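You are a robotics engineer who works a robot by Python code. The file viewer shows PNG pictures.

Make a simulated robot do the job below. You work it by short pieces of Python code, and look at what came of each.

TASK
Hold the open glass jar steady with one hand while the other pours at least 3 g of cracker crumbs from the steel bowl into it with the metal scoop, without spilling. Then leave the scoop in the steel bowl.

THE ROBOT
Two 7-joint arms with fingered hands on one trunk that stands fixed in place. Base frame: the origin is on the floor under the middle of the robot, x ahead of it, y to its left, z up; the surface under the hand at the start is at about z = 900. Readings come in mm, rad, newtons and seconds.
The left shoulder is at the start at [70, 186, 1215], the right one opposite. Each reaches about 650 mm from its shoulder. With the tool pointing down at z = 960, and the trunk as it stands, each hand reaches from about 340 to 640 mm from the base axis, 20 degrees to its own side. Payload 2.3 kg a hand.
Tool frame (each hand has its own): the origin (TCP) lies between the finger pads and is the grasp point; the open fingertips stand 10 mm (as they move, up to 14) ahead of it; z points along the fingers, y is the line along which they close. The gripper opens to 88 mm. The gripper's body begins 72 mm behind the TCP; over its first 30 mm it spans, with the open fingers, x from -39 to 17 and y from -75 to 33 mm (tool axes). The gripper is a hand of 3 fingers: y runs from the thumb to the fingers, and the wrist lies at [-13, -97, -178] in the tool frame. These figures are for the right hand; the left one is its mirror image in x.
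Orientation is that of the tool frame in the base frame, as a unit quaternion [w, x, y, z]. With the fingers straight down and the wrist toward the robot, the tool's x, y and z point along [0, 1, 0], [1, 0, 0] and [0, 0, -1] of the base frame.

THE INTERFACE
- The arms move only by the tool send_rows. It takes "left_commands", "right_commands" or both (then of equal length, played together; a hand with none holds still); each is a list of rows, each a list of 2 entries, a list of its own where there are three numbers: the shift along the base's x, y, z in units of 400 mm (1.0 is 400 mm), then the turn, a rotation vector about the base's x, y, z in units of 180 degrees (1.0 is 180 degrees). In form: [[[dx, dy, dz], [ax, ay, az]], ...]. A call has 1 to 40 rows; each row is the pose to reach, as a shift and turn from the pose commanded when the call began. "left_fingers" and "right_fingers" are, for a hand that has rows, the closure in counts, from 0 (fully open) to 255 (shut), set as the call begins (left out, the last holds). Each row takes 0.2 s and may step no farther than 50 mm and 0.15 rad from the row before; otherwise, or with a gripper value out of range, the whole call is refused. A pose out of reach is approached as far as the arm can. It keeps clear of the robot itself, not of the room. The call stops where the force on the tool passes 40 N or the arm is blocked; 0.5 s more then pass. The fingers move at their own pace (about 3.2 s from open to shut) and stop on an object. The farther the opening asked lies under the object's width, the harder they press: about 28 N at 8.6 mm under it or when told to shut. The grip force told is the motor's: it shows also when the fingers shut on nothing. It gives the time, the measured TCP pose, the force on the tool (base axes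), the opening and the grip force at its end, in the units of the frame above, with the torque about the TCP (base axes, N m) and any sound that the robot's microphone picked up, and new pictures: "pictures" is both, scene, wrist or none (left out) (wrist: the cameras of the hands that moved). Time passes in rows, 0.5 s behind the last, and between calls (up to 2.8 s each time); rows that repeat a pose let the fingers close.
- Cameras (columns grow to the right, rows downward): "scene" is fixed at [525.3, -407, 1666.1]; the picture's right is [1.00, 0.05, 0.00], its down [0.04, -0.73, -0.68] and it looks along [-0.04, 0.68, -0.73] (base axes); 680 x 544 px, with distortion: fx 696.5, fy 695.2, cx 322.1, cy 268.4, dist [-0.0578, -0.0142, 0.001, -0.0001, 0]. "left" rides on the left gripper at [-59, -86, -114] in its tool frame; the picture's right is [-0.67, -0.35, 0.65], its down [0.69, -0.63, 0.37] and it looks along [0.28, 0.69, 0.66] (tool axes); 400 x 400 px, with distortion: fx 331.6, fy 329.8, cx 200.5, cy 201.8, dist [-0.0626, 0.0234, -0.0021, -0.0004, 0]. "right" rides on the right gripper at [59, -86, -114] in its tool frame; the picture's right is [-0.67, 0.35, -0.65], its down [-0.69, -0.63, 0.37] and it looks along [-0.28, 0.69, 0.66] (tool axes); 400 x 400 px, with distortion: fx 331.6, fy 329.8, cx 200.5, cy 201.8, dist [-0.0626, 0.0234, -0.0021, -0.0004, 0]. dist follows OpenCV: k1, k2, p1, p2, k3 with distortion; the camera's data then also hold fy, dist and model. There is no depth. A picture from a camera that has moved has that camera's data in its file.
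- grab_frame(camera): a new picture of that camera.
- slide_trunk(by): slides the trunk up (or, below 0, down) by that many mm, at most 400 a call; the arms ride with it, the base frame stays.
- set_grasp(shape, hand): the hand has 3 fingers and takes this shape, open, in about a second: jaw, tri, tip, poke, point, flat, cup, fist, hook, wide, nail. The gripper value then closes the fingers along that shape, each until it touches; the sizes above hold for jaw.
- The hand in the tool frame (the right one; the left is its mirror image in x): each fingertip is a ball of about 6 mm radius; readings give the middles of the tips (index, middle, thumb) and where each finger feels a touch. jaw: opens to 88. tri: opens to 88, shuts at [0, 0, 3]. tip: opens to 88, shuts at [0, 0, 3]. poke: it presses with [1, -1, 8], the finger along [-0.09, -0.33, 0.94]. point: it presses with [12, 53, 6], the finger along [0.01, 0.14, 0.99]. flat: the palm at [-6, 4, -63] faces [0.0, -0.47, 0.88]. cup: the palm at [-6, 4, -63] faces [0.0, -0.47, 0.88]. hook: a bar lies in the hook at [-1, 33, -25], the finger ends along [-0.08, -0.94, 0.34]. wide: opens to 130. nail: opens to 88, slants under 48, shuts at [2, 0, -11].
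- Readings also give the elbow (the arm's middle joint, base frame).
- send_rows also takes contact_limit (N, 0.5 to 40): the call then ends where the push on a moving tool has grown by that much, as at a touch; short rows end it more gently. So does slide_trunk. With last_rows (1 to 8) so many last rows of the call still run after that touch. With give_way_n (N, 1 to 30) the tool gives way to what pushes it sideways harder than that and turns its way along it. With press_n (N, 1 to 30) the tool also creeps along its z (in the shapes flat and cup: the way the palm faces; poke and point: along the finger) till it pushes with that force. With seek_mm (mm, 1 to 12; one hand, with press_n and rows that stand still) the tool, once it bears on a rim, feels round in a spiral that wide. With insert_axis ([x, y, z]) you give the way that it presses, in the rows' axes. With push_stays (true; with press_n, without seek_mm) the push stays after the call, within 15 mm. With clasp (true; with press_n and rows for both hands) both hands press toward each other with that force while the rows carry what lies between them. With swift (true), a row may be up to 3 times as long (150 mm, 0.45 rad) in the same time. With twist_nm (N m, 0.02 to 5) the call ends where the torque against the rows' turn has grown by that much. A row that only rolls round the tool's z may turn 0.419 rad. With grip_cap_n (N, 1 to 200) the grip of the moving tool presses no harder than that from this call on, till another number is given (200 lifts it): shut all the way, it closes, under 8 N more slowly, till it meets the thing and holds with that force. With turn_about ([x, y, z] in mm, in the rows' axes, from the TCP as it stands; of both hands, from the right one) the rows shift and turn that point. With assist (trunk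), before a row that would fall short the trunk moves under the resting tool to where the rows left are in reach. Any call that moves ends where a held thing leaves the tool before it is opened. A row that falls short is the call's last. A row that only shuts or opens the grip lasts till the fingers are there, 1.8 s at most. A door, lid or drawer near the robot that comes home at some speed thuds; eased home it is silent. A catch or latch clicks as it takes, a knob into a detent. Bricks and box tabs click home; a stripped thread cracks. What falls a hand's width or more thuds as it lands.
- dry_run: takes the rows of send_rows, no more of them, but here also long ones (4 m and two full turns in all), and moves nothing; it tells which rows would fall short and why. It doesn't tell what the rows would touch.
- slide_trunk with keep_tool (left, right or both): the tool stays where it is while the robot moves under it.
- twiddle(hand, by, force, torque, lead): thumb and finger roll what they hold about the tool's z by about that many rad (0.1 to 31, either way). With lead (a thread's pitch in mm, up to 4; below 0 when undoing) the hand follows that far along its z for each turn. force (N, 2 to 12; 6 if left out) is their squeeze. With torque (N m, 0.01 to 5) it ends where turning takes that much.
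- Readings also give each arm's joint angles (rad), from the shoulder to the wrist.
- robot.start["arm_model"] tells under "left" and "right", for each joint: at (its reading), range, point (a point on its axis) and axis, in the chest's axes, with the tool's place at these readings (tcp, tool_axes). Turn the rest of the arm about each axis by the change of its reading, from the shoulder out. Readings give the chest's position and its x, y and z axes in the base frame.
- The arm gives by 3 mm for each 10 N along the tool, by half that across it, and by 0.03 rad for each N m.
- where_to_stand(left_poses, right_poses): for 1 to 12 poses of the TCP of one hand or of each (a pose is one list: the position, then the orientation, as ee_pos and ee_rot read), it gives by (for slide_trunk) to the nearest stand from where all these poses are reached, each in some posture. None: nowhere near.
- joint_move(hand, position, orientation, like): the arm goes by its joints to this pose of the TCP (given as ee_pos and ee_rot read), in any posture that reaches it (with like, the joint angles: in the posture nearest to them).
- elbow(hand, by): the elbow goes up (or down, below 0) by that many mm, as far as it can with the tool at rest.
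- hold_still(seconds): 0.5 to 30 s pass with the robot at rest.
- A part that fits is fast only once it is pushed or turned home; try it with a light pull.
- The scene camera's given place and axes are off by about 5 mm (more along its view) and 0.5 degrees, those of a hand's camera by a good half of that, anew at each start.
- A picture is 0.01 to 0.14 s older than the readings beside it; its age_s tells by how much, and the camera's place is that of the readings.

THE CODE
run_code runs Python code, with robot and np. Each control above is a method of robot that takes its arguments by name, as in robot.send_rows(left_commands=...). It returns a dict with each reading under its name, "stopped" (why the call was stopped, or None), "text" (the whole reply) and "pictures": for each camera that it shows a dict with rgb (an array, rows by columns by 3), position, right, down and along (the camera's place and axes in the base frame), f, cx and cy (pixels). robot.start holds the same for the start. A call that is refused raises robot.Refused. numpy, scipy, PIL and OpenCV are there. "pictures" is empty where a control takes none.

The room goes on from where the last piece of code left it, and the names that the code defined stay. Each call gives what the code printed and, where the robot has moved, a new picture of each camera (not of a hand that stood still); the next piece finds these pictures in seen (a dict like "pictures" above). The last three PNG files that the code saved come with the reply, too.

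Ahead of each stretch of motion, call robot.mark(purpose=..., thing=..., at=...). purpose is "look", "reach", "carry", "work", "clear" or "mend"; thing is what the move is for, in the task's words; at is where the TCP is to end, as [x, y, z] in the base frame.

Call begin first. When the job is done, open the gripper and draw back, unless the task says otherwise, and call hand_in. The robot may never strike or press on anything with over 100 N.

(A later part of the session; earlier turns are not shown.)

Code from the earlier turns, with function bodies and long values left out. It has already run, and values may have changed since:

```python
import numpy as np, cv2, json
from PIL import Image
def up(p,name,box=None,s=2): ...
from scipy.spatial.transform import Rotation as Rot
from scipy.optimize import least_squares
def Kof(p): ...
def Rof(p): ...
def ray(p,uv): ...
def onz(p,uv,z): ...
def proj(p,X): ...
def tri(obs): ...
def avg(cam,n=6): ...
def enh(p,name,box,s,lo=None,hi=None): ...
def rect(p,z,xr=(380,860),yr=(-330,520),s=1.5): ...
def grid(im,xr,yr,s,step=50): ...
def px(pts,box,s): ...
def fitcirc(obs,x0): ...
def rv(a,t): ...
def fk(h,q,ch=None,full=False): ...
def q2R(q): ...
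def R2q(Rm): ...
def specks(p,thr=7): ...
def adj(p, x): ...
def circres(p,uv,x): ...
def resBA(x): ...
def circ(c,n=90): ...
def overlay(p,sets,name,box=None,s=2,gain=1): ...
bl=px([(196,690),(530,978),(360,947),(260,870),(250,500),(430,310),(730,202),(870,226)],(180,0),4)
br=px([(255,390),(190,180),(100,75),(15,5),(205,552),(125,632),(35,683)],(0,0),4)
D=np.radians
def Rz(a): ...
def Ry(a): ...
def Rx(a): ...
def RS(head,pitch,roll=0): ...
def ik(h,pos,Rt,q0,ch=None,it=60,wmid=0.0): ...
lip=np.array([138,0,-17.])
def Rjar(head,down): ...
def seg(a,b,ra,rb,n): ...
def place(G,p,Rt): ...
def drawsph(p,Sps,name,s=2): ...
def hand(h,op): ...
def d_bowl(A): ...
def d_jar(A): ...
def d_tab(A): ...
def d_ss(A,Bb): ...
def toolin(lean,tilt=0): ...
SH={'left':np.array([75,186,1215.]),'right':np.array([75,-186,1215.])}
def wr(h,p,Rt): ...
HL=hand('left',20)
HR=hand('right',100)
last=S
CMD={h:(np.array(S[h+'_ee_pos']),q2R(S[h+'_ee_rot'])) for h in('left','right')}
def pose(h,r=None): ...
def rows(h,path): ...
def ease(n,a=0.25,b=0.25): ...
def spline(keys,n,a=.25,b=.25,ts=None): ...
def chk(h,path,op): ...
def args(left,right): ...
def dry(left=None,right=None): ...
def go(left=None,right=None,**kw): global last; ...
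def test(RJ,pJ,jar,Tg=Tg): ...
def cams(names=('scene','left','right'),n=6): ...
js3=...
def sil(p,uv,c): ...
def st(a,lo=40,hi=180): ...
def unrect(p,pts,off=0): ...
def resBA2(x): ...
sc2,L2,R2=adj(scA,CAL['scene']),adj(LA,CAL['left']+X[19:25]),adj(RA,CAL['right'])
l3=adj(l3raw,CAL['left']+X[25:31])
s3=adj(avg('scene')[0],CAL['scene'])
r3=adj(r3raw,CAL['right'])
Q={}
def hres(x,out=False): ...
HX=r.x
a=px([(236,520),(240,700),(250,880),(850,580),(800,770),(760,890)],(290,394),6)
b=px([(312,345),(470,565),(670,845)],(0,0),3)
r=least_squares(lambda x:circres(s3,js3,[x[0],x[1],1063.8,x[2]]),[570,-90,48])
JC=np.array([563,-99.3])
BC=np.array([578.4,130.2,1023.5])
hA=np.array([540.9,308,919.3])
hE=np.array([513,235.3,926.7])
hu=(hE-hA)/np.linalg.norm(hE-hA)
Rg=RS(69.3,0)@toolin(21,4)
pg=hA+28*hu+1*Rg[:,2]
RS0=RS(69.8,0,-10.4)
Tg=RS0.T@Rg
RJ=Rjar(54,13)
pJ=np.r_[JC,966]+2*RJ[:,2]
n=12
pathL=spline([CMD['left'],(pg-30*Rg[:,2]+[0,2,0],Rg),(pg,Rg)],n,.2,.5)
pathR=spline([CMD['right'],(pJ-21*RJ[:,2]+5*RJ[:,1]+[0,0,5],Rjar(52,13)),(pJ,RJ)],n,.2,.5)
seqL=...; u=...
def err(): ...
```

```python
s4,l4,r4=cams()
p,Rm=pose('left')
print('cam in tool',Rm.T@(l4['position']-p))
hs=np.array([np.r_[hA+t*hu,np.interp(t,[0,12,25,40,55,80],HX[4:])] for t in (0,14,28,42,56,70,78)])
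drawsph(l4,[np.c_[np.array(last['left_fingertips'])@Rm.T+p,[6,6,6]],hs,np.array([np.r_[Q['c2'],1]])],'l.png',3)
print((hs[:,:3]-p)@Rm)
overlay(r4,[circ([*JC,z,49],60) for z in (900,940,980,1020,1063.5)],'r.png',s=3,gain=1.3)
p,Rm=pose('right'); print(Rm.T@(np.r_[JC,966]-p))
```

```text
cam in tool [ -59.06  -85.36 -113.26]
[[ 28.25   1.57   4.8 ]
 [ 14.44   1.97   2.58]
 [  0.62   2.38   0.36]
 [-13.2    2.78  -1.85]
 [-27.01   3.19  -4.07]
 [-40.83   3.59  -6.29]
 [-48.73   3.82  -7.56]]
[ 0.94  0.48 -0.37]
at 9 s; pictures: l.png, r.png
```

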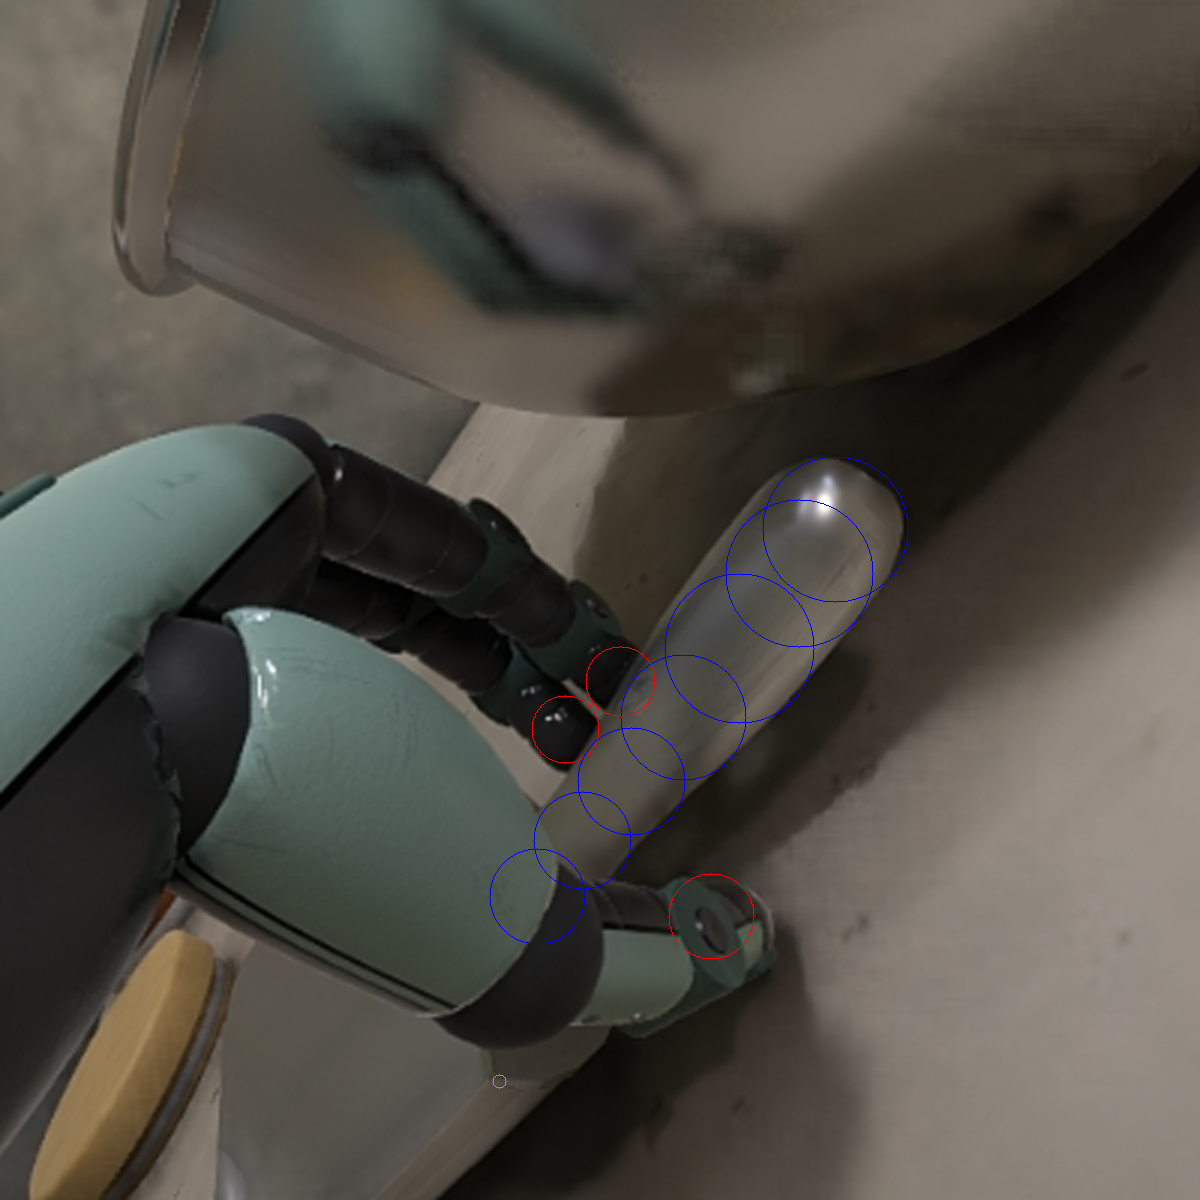

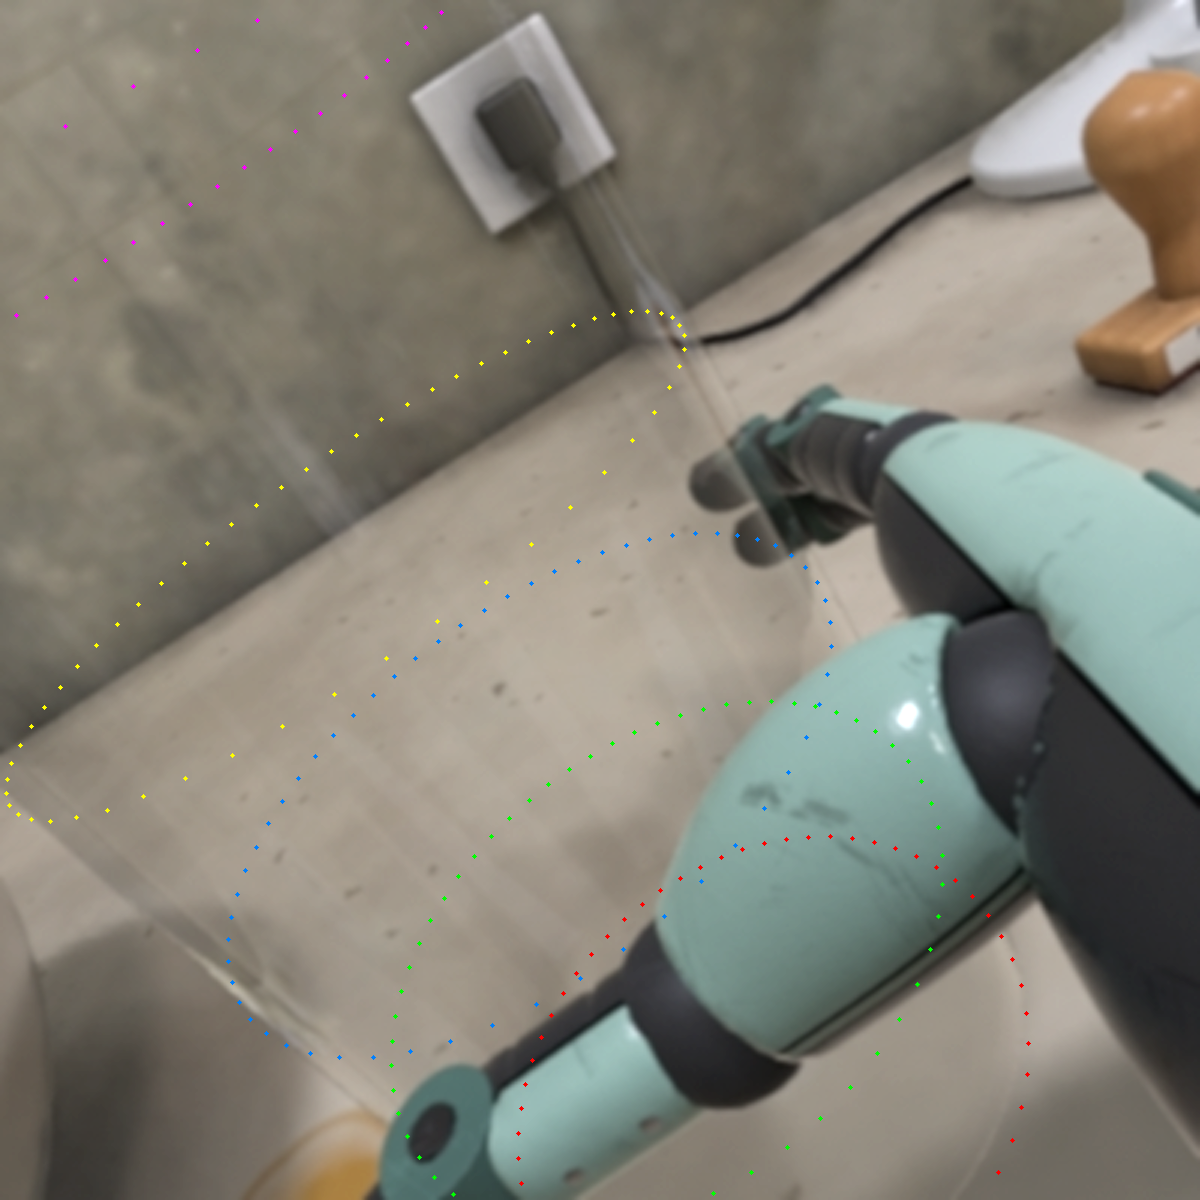

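```python
robot.mark(purpose='reach',thing='glass jar',at=pJ.tolist())
fw=Rz(54)[:,0]
go(right=[(pJ+2*fw,RJ)]*3,right_fingers=255,grip_cap_n=14)
robot.mark(purpose='reach',thing='metal scoop',at=pg.tolist())
go(left=[(pg+[1.2,-0.4,-0.3],Rg)]*4,left_fingers=255,grip_cap_n=200)
```

```text
clock: 11.0
left_ee_pos: [528.3, 281.7, 921.8]
left_ee_rot: [0.13, 0.805, 0.564, 0.131]
left_wrist_force: [0.5, -0.5, 0.0]
left_mean force: [0.17, -0.24, -0.03]
left_wrist_torque: [0.02, -0.01, 0.0]
left_gripper_width: 30.9
left_gripper_force: 0.0
left_shape: jaw
left_fingertips: [[-4.2, 22.0, 3.6], [9.0, 22.2, 2.8], [0.4, -22.3, 3.5]]
left_joint angles: [1.248, 1.016, 1.318, 1.297, -0.086, 0.014, -1.587]
left_elbow: [201.1, 368.2, 1164.1]
right_ee_pos: [562.4, -96.8, 965.5]
right_ee_rot: [-0.28, 0.698, 0.355, 0.555]
right_wrist_force: [1.2, -0.4, 0.4]
right_mean force: [-0.01, -0.63, 0.08]
right_wrist_torque: [0.02, 0.05, -0.03]
right_gripper_width: 114.0
right_gripper_force: 13.9
right_shape: wide
right_fingertips: [[4.8, 56.2, -2.1], [-8.6, 55.2, 0.4], [-0.3, -63.8, -7.2]]
right_touch: [[5.6, 49.1, -14.1], [-9.5, 51.0, 1.1], [-1.5, -38.2, -30.7]]
right_joint angles: [1.497, 0.291, 0.447, 1.306, -0.543, 1.011, 1.155]
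right_elbow: [291.4, -242.1, 1180.6]
right joints allow a turn about the tool's z of: [1.92, -0.698]
trunk travel left (down, up): [-773.0, 67.0]
chest position: [7.2, 1.8, 1216.4]
chest axes: [[1.0, -0.0001, -0.0056], [0.0001, 1.0, -0.001], [0.0056, 0.001, 1.0]]
clock: 12.3
left_ee_pos: [530.6, 280.6, 921.3]
left_ee_rot: [0.13, 0.806, 0.563, 0.131]
left_wrist_force: [0.8, 0.5, 0.6]
left_mean force: [0.5, -0.03, 0.16]
left_wrist_torque: [0.0, -0.01, 0.0]
left_gripper_width: 7.7
left_gripper_force: 28.1
left_shape: jaw
left_fingertips: [[-5.2, 5.4, 3.1], [8.9, 9.6, 3.7], [1.1, -9.7, 2.4]]
left_touch: [[-5.1, 6.2, -5.1], -, [0.8, -8.0, -5.1]]
left_joint angles: [1.25, 1.009, 1.318, 1.286, -0.086, 0.012, -1.585]
left_elbow: [202.5, 366.2, 1166.6]
right_ee_pos: [565.4, -96.7, 964.6]
right_ee_rot: [-0.278, 0.697, 0.355, 0.557]
right_wrist_force: [0.6, -1.5, 1.1]
right_mean force: [0.25, -0.87, 0.06]
right_wrist_torque: [-0.04, -0.17, -0.09]
right_gripper_width: 97.1
right_gripper_force: 13.9
right_shape: wide
right_fingertips: [[5.2, 51.4, 0.5], [-8.8, 50.1, 4.5], [-0.5, -56.9, -1.9]]
right_touch: [[7.6, 46.4, -11.7], [-9.0, 45.9, 2.6], [2.7, -41.2, -31.5]]
right_joint angles: [1.494, 0.29, 0.449, 1.302, -0.543, 1.016, 1.154]
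right_elbow: [291.4, -238.6, 1180.3]
left joints allow a turn about the tool's z of: [0.698, -2.269]
trunk travel left (down, up): [-773.0, 67.0]
chest position: [6.7, 1.6, 1216.1]
chest axes: [[1.0, -0.0001, -0.0061], [0.0001, 1.0, -0.0009], [0.0061, 0.0009, 1.0]]
at 12 s; pictures: scene, right, left
```

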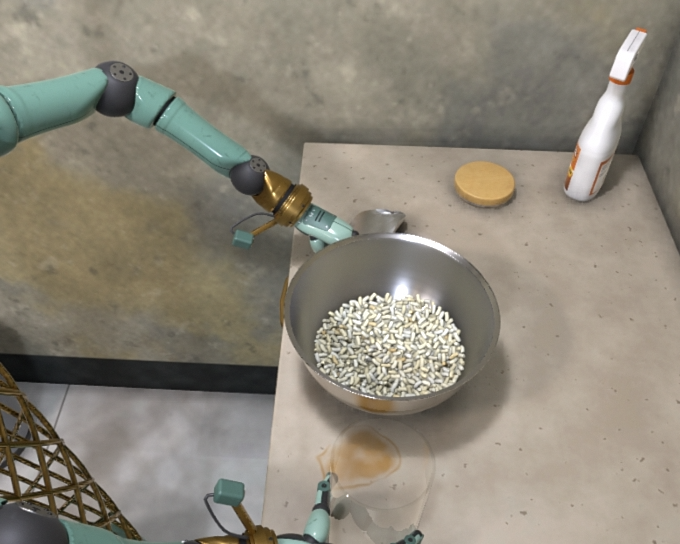

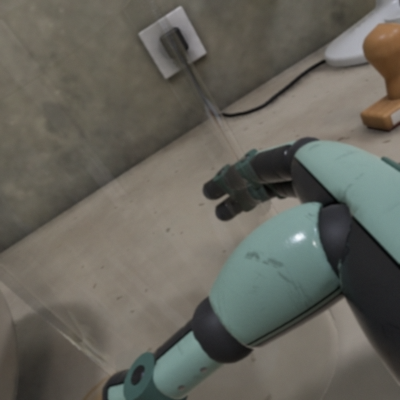

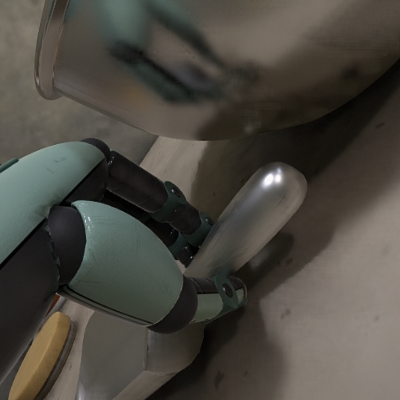

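```python
s5,l5,r5=cams()
p,Rm=pose('left')
print('cam in tool',Rm.T@(l5['position']-p))
drawsph(l5,[np.c_[np.array(last['left_fingertips'])@Rm.T+p,[6,6,6]],hs,np.array([np.r_[Q['c2'],1]])],'l.png',3)
overlay(s5,[circ([*JC,1064.5,48.5],60)],'s.png',(270,190,520,544),4)
enh(l5,'a.png',(60,150,320,400),4,10,160)
```

```text
cam in tool [ -58.37  -85.8  -111.25]
at 12 s; pictures: l.png, s.png, a.png
```

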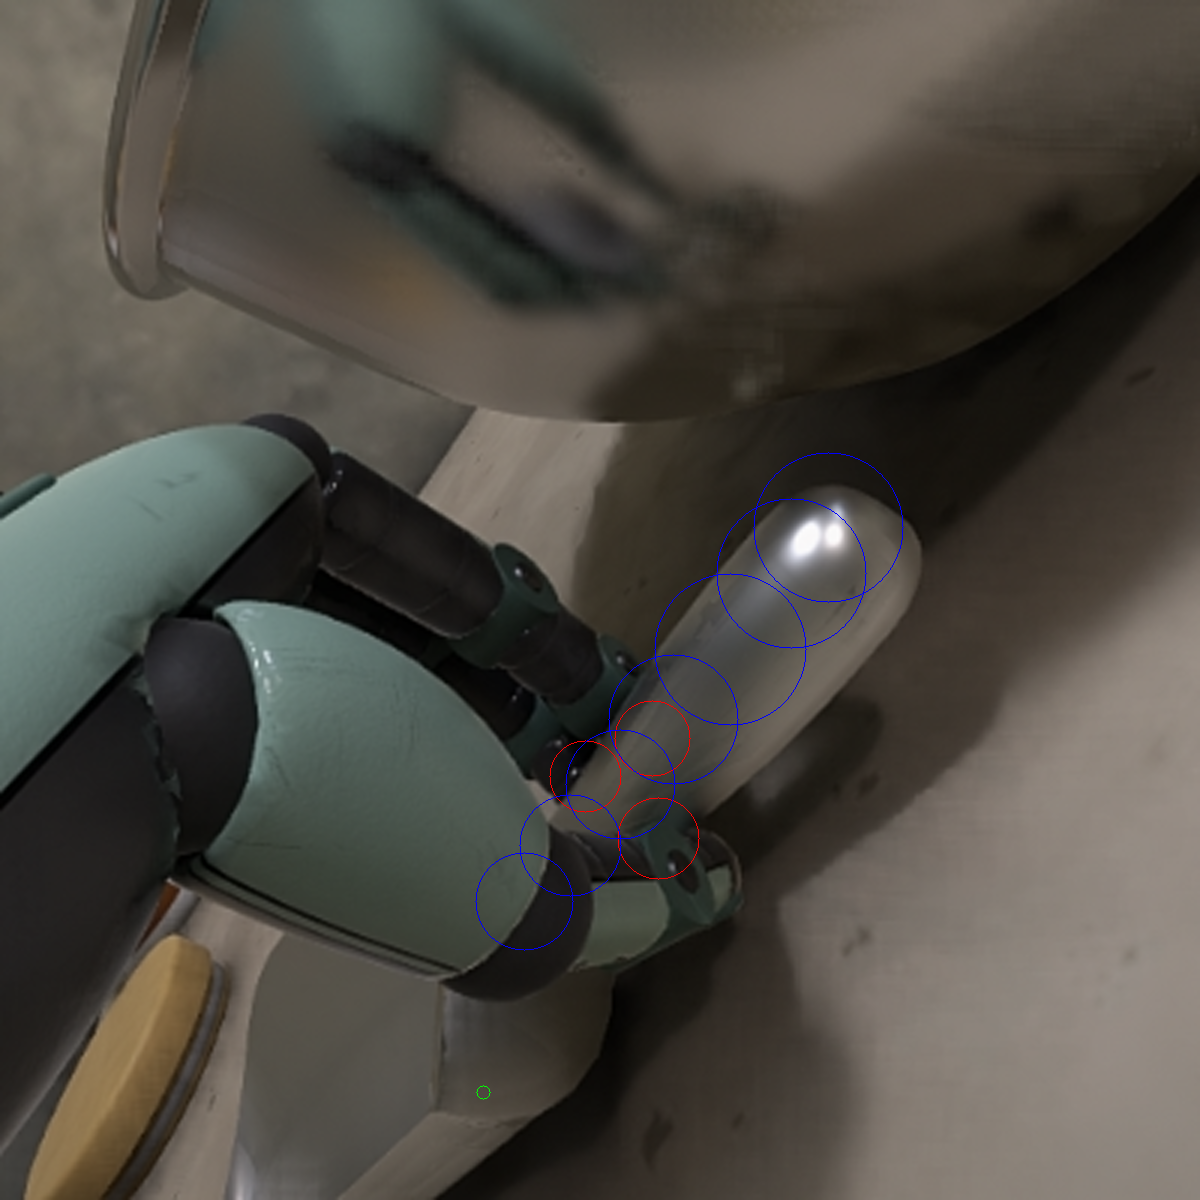

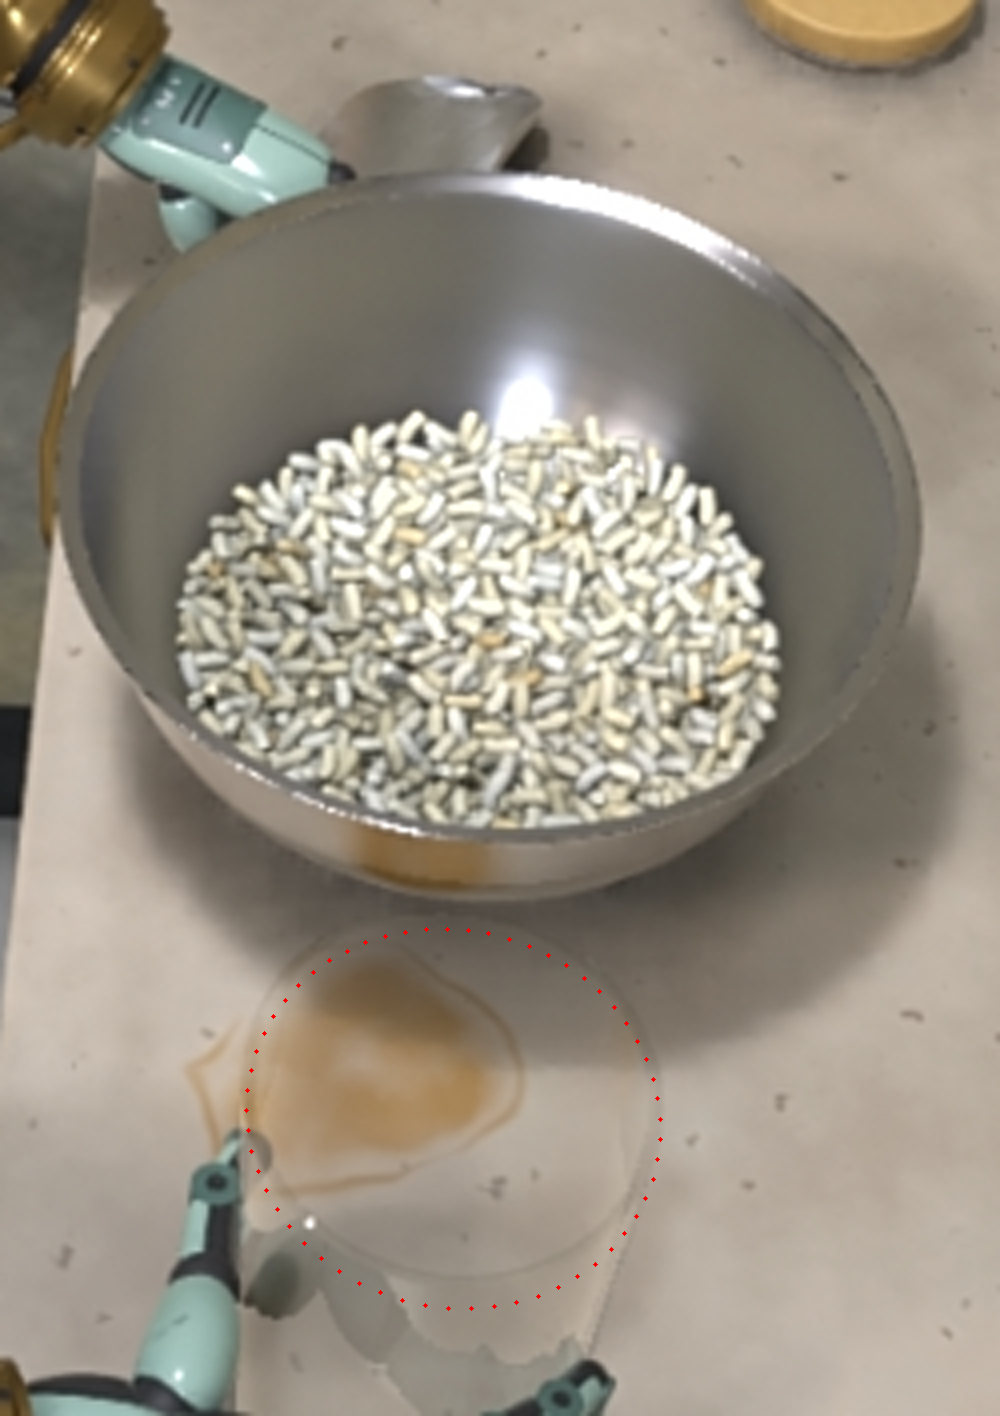

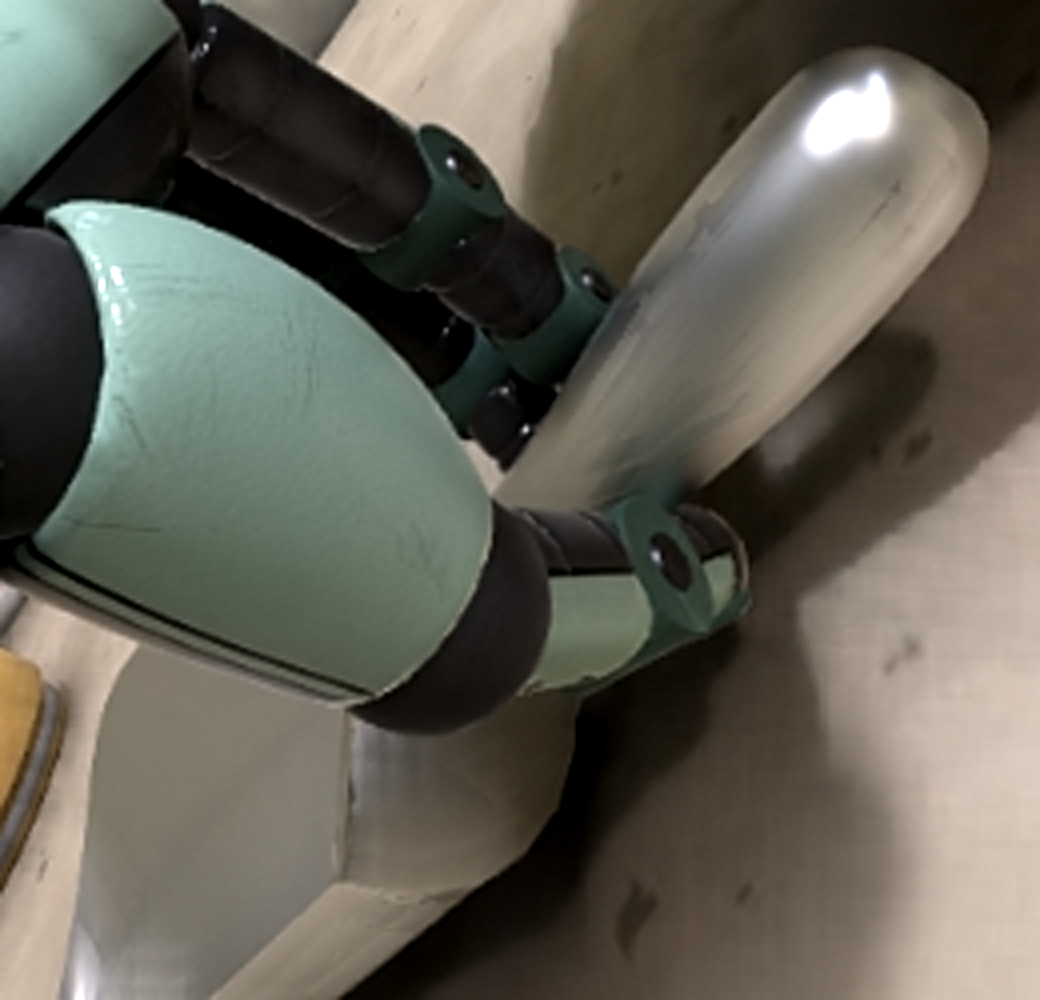

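```python
enh(s5,'s.png',(290,394,460,544),6,90,200)
def hp(p,name,box,s,sig=4,g=6):
    a=p.get('rgbf',p['rgb']).astype(np.float32).mean(2); a=(a-cv2.GaussianBlur(a,(0,0),sig))*g+128
    a=cv2.resize(a[box[1]:box[3],box[0]:box[2]],None,fx=s,fy=s,interpolation=cv2.INTER_CUBIC); Image.fromarray(np.clip(a,0,255).astype(np.uint8)).save(name)
hp(r5,'r.png',(0,0,400,400),3,g=10)
overlay(r5,[circ([*JC,z,49],60) for z in (900,940,980,1020,1065)],'a.png',s=3,gain=1.3)
```

```text
at 12 s; pictures: s.png, r.png, a.png
```

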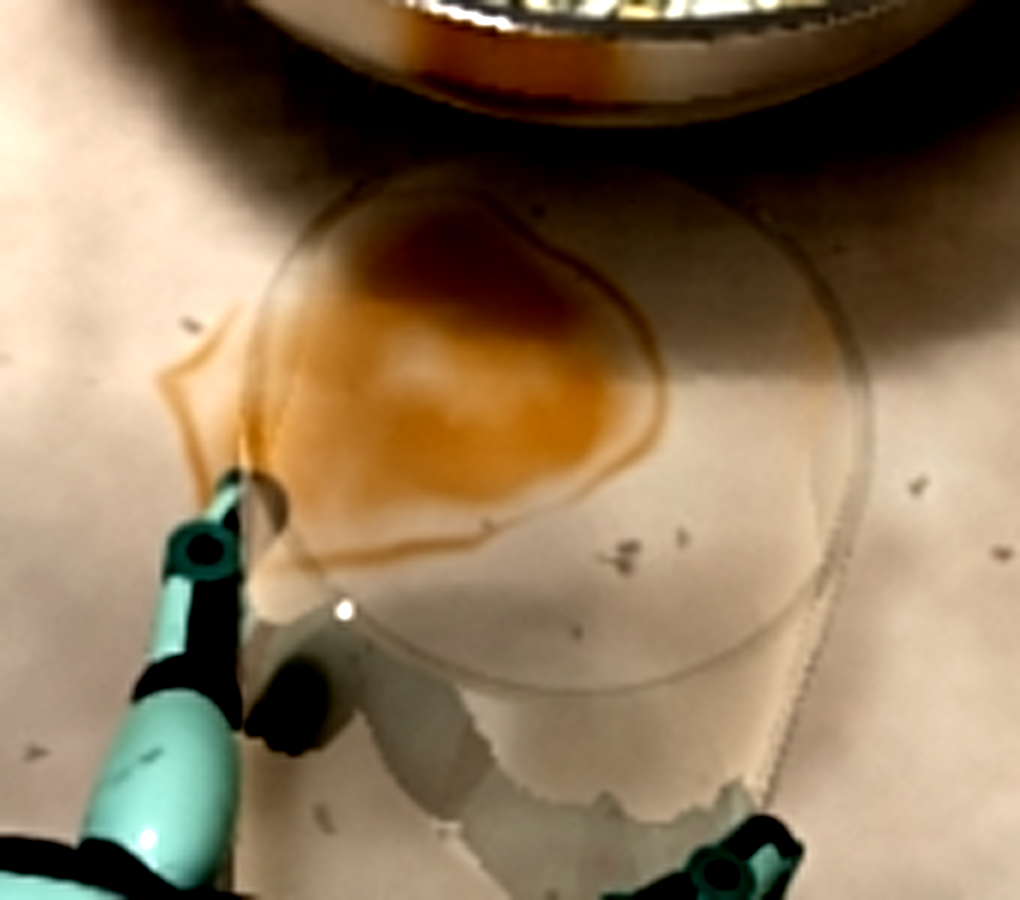

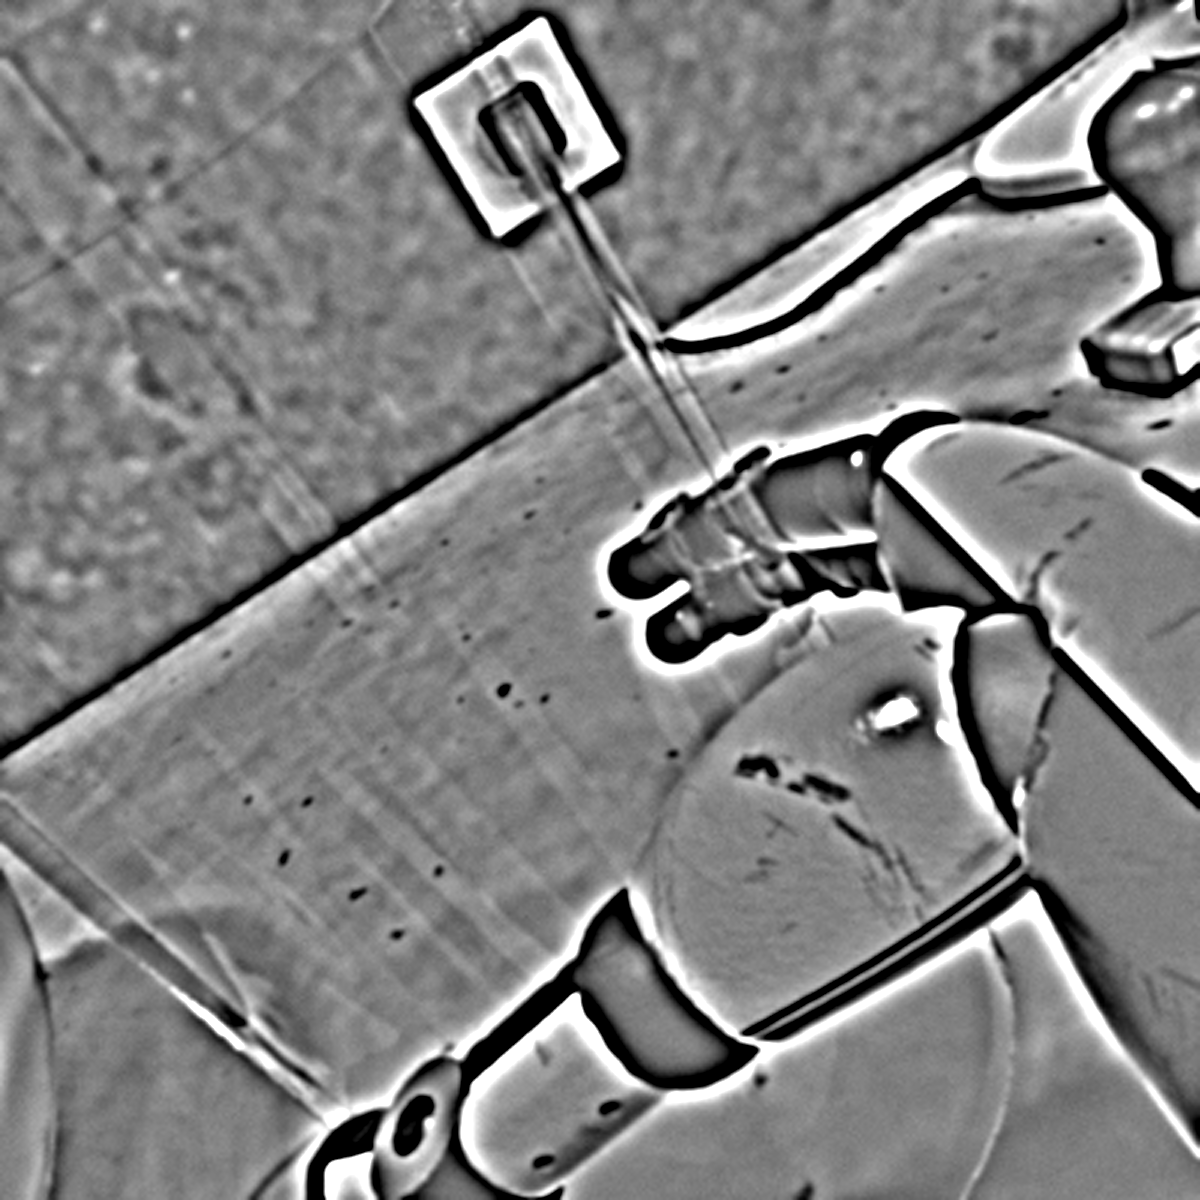

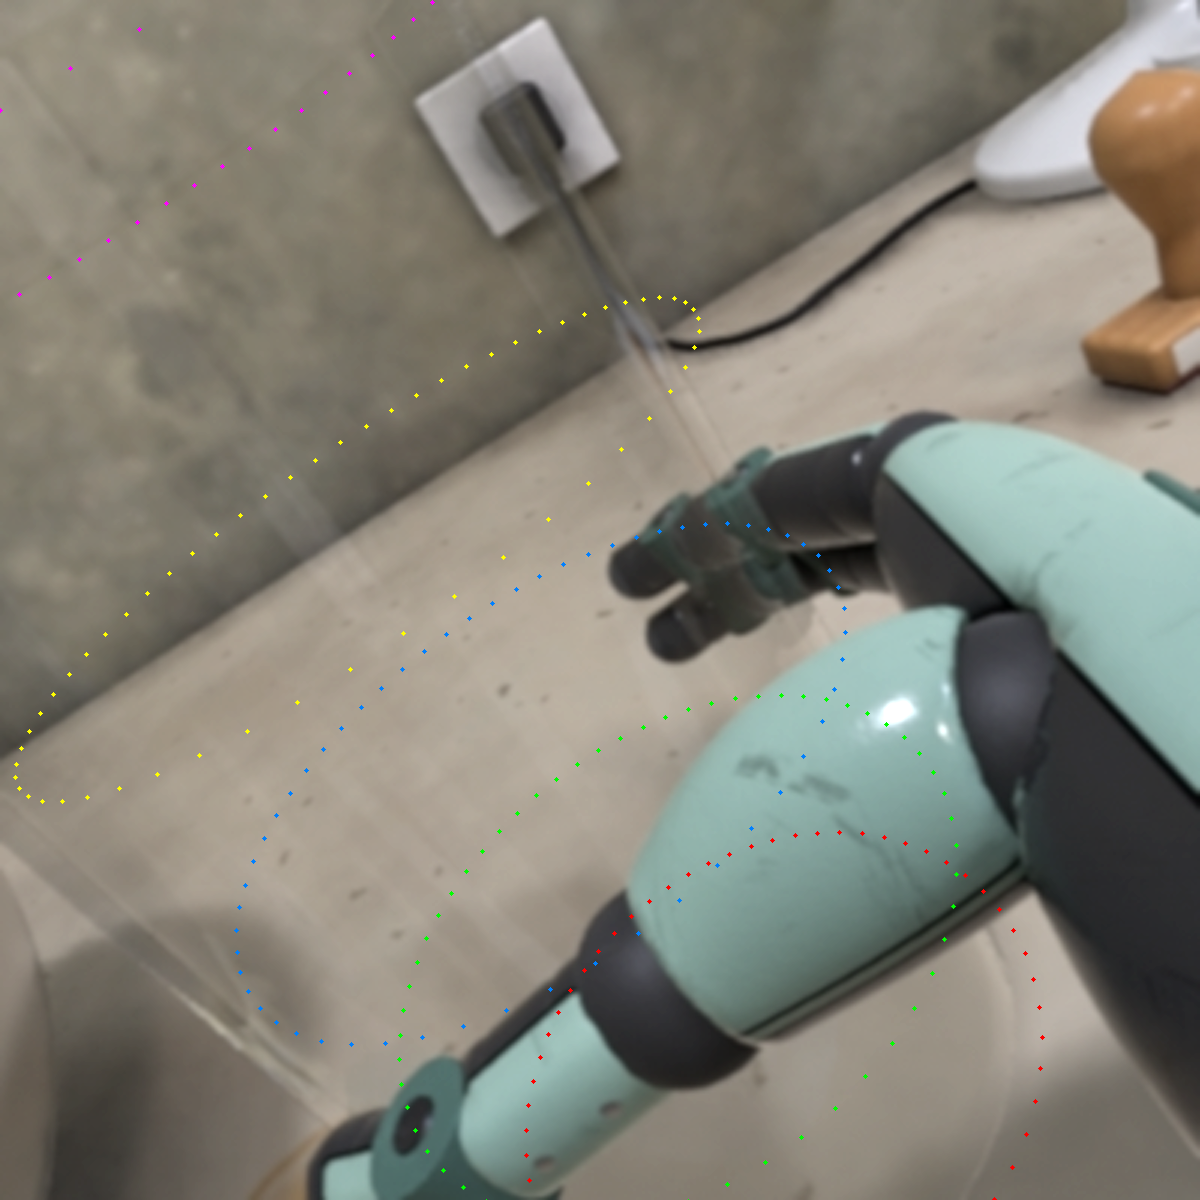

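```python
def jarfit(sil_obs,rim_obs):
    def res(x):
        A=np.array([x[0],x[1],900]);E=np.array([x[2],x[3],x[4]]);u=(E-A)/np.linalg.norm(E-A);r=[]
        for p,uv in sil_obs:
            for d in ray(p,uv):
                n=np.cross(u,d); r.append(abs((p['position']-A)@n)/np.linalg.norm(n)-x[5])
        for p,uv in rim_obs:
            for d in ray(p,uv):
                X=p['position']+d*((E-p['position'])@u)/(d@u); r.append(np.linalg.norm(X-E)-x[6])
        r.append((x[4]-1065-49*np.hypot(u[0],u[1]))/1.0)
        return r
    r=least_squares(res,[563,-99,563,-95,1065,49,48]); return r.x,r.fun.std()
print(jarfit([(r5,px([(470,20),(590,215),(725,440),(0,848),(200,1018),(320,1120)],(0,0),3)),(s5,px([(240,420),(848,560),(800,710),(770,800)],(290,394),6))],
  [(s5,px([(873,430),(850,330),(760,215),(340,205),(262,315),(246,410),(345,610),(450,672),(580,694),(720,660),(820,575)],(290,394),6))]))
# bowl outer profile from silhouettes
for p,uv in ((l4,px([(190,285),(300,335),(400,378),(480,402),(600,415),(750,403),(900,365),(1030,305),(1130,235),(1195,175)],(0,0),3)),(l3,px([(540,420),(620,455),(700,485),(830,509),(950,500),(1080,470),(1190,428)],(0,0),3))):
    d=ray(p,uv); o=p['position']
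    for i in range(len(d)-1):
        dm=d[i]+d[i+1]; dm/=np.linalg.norm(dm); n=np.cross(d[i],d[i+1]); n/=np.linalg.norm(n)
        m=np.array([-n[1],n[0]]); t=((BC[:2]-o[:2])@m)/(dm[:2]@m); Xp=o+t*dm
        print(np.linalg.norm(Xp[:2]-BC[:2]).round(1),Xp[2].round(1))
    print()
bs=px([(924,520),(460,170),(200,245),(57,490),(100,635),(200,742),(500,843),(700,815),(850,712),(300,803),(800,290),(650,203)],(270,190),4)
print(fitcirc([(sc2,bs),(L2,bl),(R2,br)],[577,127,1030,127]))
overlay(l4,[circ([*BC,129.5],200),circ([*BC,122],200)],'l.png',(0,0,200,200),5)
overlay(l3,[circ([*BC,129.5],200),circ([*BC,122],200)],'a.png',(130,0,330,200),5)
```

```text
(array([ 559.27,  -96.47,  562.62,  -93.18, 1066.11,   49.21,   48.85]), np.float64(0.3958670916954822))
123.2 1008.7
119.4 989.5
114.9 973.0
107.0 956.1
92.9 936.0
74.0 916.4
55.6 901.9
39.7 892.1
68.6 907.2

121.7 1006.0
118.0 987.2
110.6 965.3
99.8 945.3
84.9 927.3
68.9 911.6

(array([ 577.79,  130.26, 1023.47,  129.93]), array([-0.34,  0.61, -0.65, -0.26,  0.15,  0.07, -0.13,  0.72, -0.56,
        1.15, -0.7 ,  0.26,  0.03,  1.39, -0.28, -1.58,  0.98, -1.56,
        0.31, -0.11, -0.88,  2.41,  1.29, -0.65, -1.2 , -0.68,  0.21]))
at 12 s; pictures: l.png, a.png
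```

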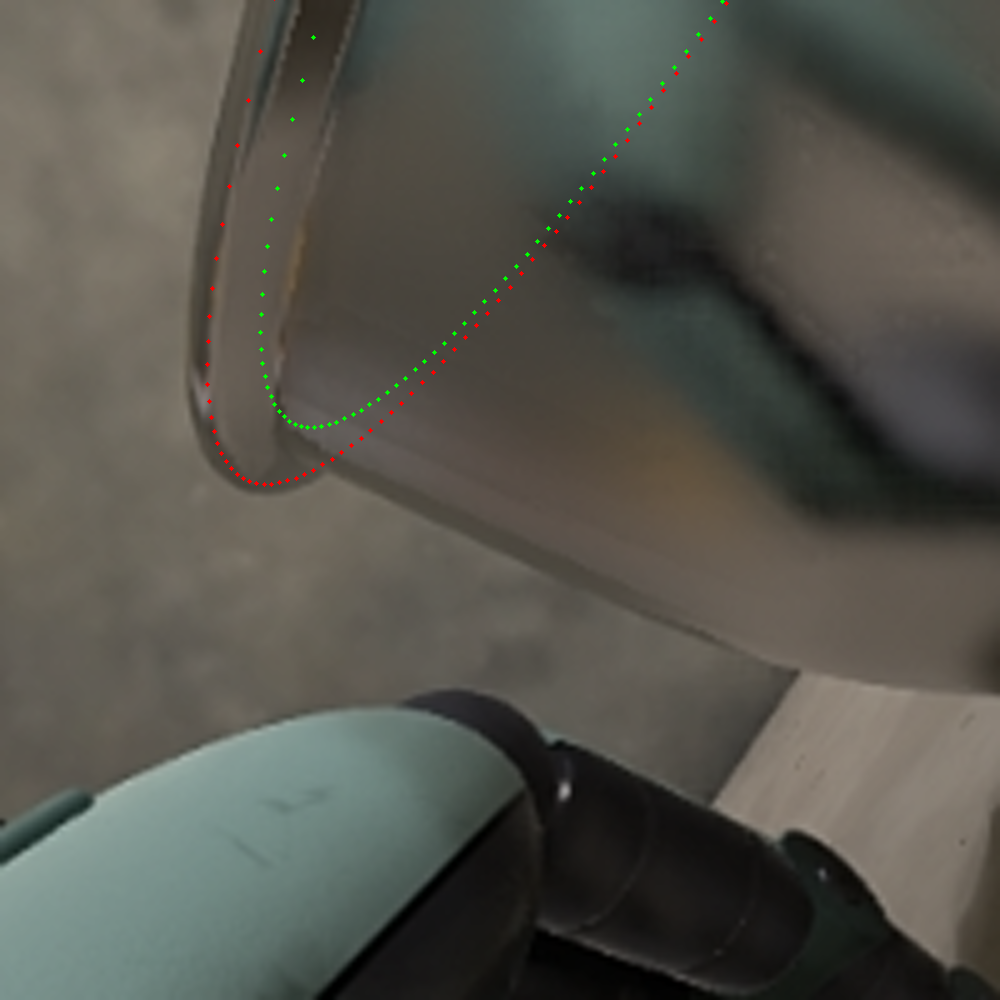

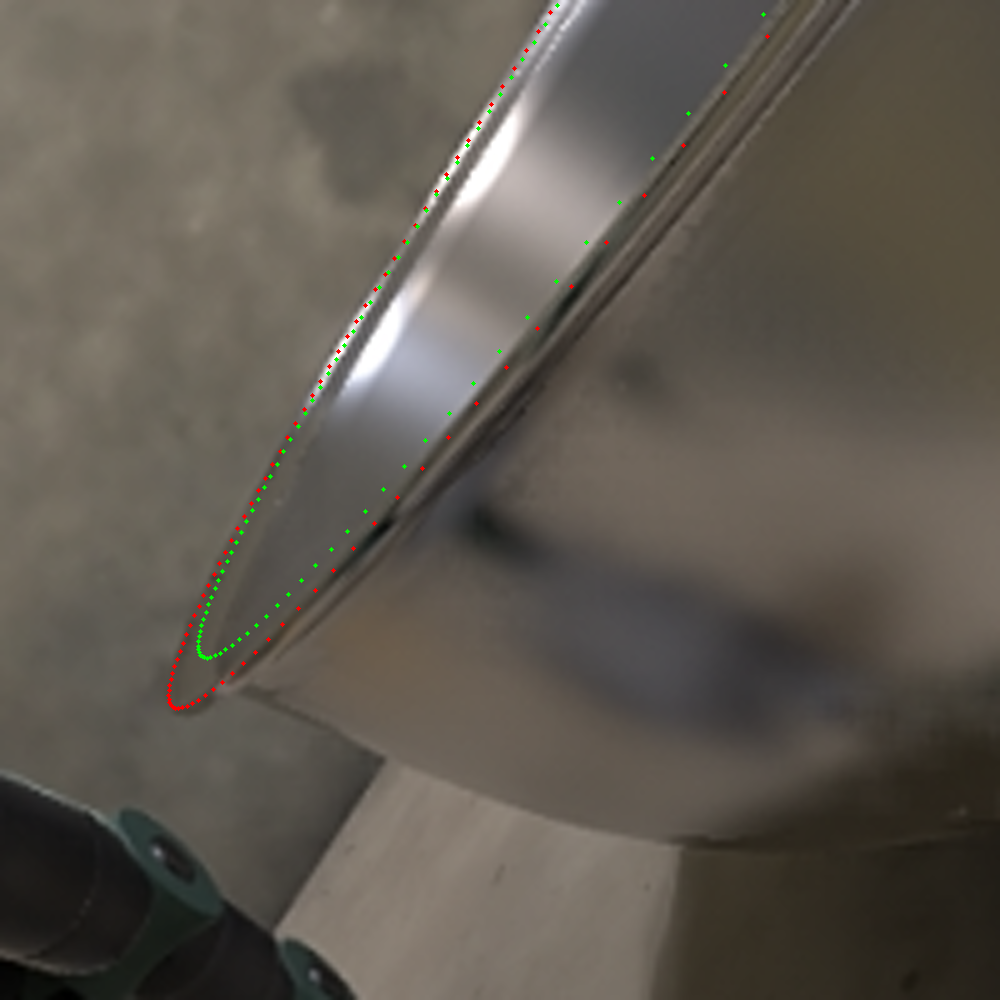

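```python
prof=np.array([(0,903.5),(48,903.5),(59,906.5),(68,912.5),(73,917.3),(83.6,928.3),(91.4,937),(98.2,946.3),(104.7,957),(112,973.5),(116.7,988.5),(120.4,1007),(122,1023.5),(130.5,1024.5)])
def d_prof(A):
    q=np.c_[np.hypot(*(A[:,:2]-BC[:2]).T),A[:,2]]; a=prof[:-1];b=prof[1:]-a
    t=np.clip(((q[:,None]-a)*b).sum(2)/(b*b).sum(1),0,1); v=q[:,None]-a-t[...,None]*b; d=np.linalg.norm(v,axis=2); j=d.argmin(1); i=np.arange(len(q))
    sg=np.sign(b[j,0]*v[i,j,1]-b[j,1]*v[i,j,0]); return d[i,j],sg
def d_bowl(A,signed=False):
    d,sg=d_prof(A)
    if signed: d=np.where((sg<0)&(np.hypot(*(A[:,:2]-BC[:2]).T)<130),-d,d)
    else: d=d-2*(sg<0)
    return (d-A[:,3]).min()
p0,R0=CMD['left']
pathL=spline([(p0,R0),(p0+[-3,16,45],R0)],7,.4,.3)
piv=np.array([592.3,-63.5,900]); axr=Rz(45)@[0,1,0]; pr,Rr=CMD['right']
pathR=[(piv+rv(axr,D(-1.5*s))@(pr-piv),rv(axr,D(-1.5*s))@Rr) for s in ease(7)]
chk('left',pathL,15)
robot.mark(purpose='carry',thing='metal scoop',at=pathL[-1][0].tolist())
go(pathL,pathR); err()
```

```text
left bowl 16 jar 309 tab 8 step 10 0.000 reach 383
clock: 14.9
left_ee_pos: [527.3, 296.7, 965.7]
left_ee_rot: [0.131, 0.805, 0.564, 0.131]
left_wrist_force: [0.2, -0.4, -0.7]
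left_wrist_torque: [0.01, 0.03, 0.01]
left_gripper_width: 0.3
left_gripper_force: 28.3
left_shape: jaw
left_fingertips: [[-5.5, -3.3, 1.2], [6.8, 2.4, 1.2], [1.4, 1.1, -0.9]]
left_touch: [[-5.1, 7.7, -31.7], -, [1.4, -8.9, -26.6]]
left_joint angles: [1.602, 1.073, 0.981, 1.398, -0.035, -0.009, -1.496]
left_elbow: [194.8, 378.4, 1206.1]
right_ee_pos: [561.3, -99.5, 965.8]
right_ee_rot: [-0.283, 0.69, 0.353, 0.566]
right_wrist_force: [0.5, 0.4, 0.6]
right_wrist_torque: [0.0, -0.13, 0.02]
right_gripper_width: 96.9
right_gripper_force: 13.9
right_shape: wide
right_fingertips: [[5.8, 50.2, 1.3], [-8.6, 49.0, 4.1], [1.0, -57.3, -3.1]]
right_touch: [[6.3, 44.5, -10.9], [-9.2, 44.6, 4.6], [3.0, -41.6, -30.9]]
right_joint angles: [1.477, 0.302, 0.45, 1.293, -0.572, 1.037, 1.183]
right_elbow: [289.7, -242.5, 1175.8]
left joints allow a turn about the tool's z of: [0.873, -2.443]
right joints allow a turn about the tool's z of: [1.92, -0.698]
trunk travel left (down, up): [-773.0, 67.0]
chest position: [6.7, 2.7, 1216.0]
chest axes: [[1.0, 0.0001, -0.0056], [-0.0001, 1.0, -0.0023], [0.0056, 0.0023, 1.0]]
left [-2.17 -0.82 -0.02] [-0.11  0.03 -0.03]
right [-2.82 -2.19  1.38] [-0.18 -0.22 -0.23]
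at 15 s; pictures: scene, left
```

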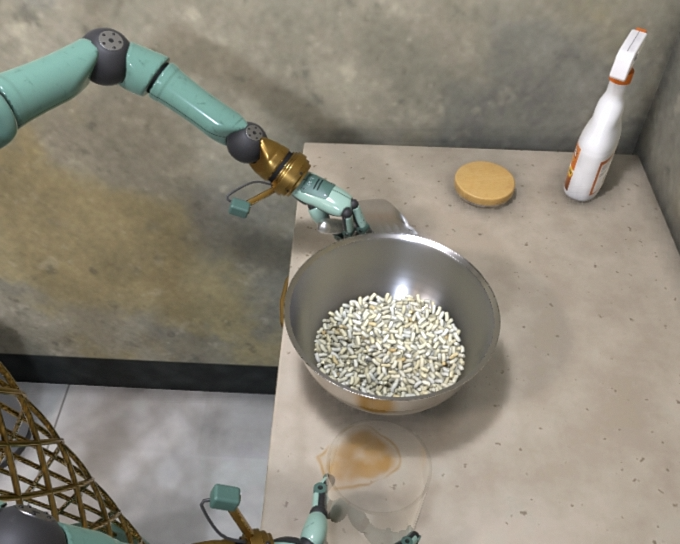

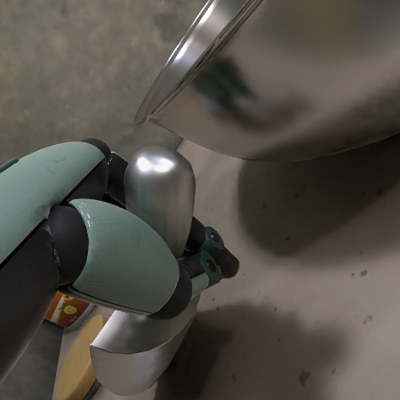

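```python
s6,l6,r6=cams()
enh(s6,'s.png',(290,160,440,260),8,30,230)
enh(l6,'l.png',(40,110,300,400),4,10,190)
p,Rm=pose('left');print('cam in tool',Rm.T@(l6['position']-p))
```

```text
cam in tool [ -57.78  -87.03 -113.19]
at 15 s; pictures: s.png, l.png
```

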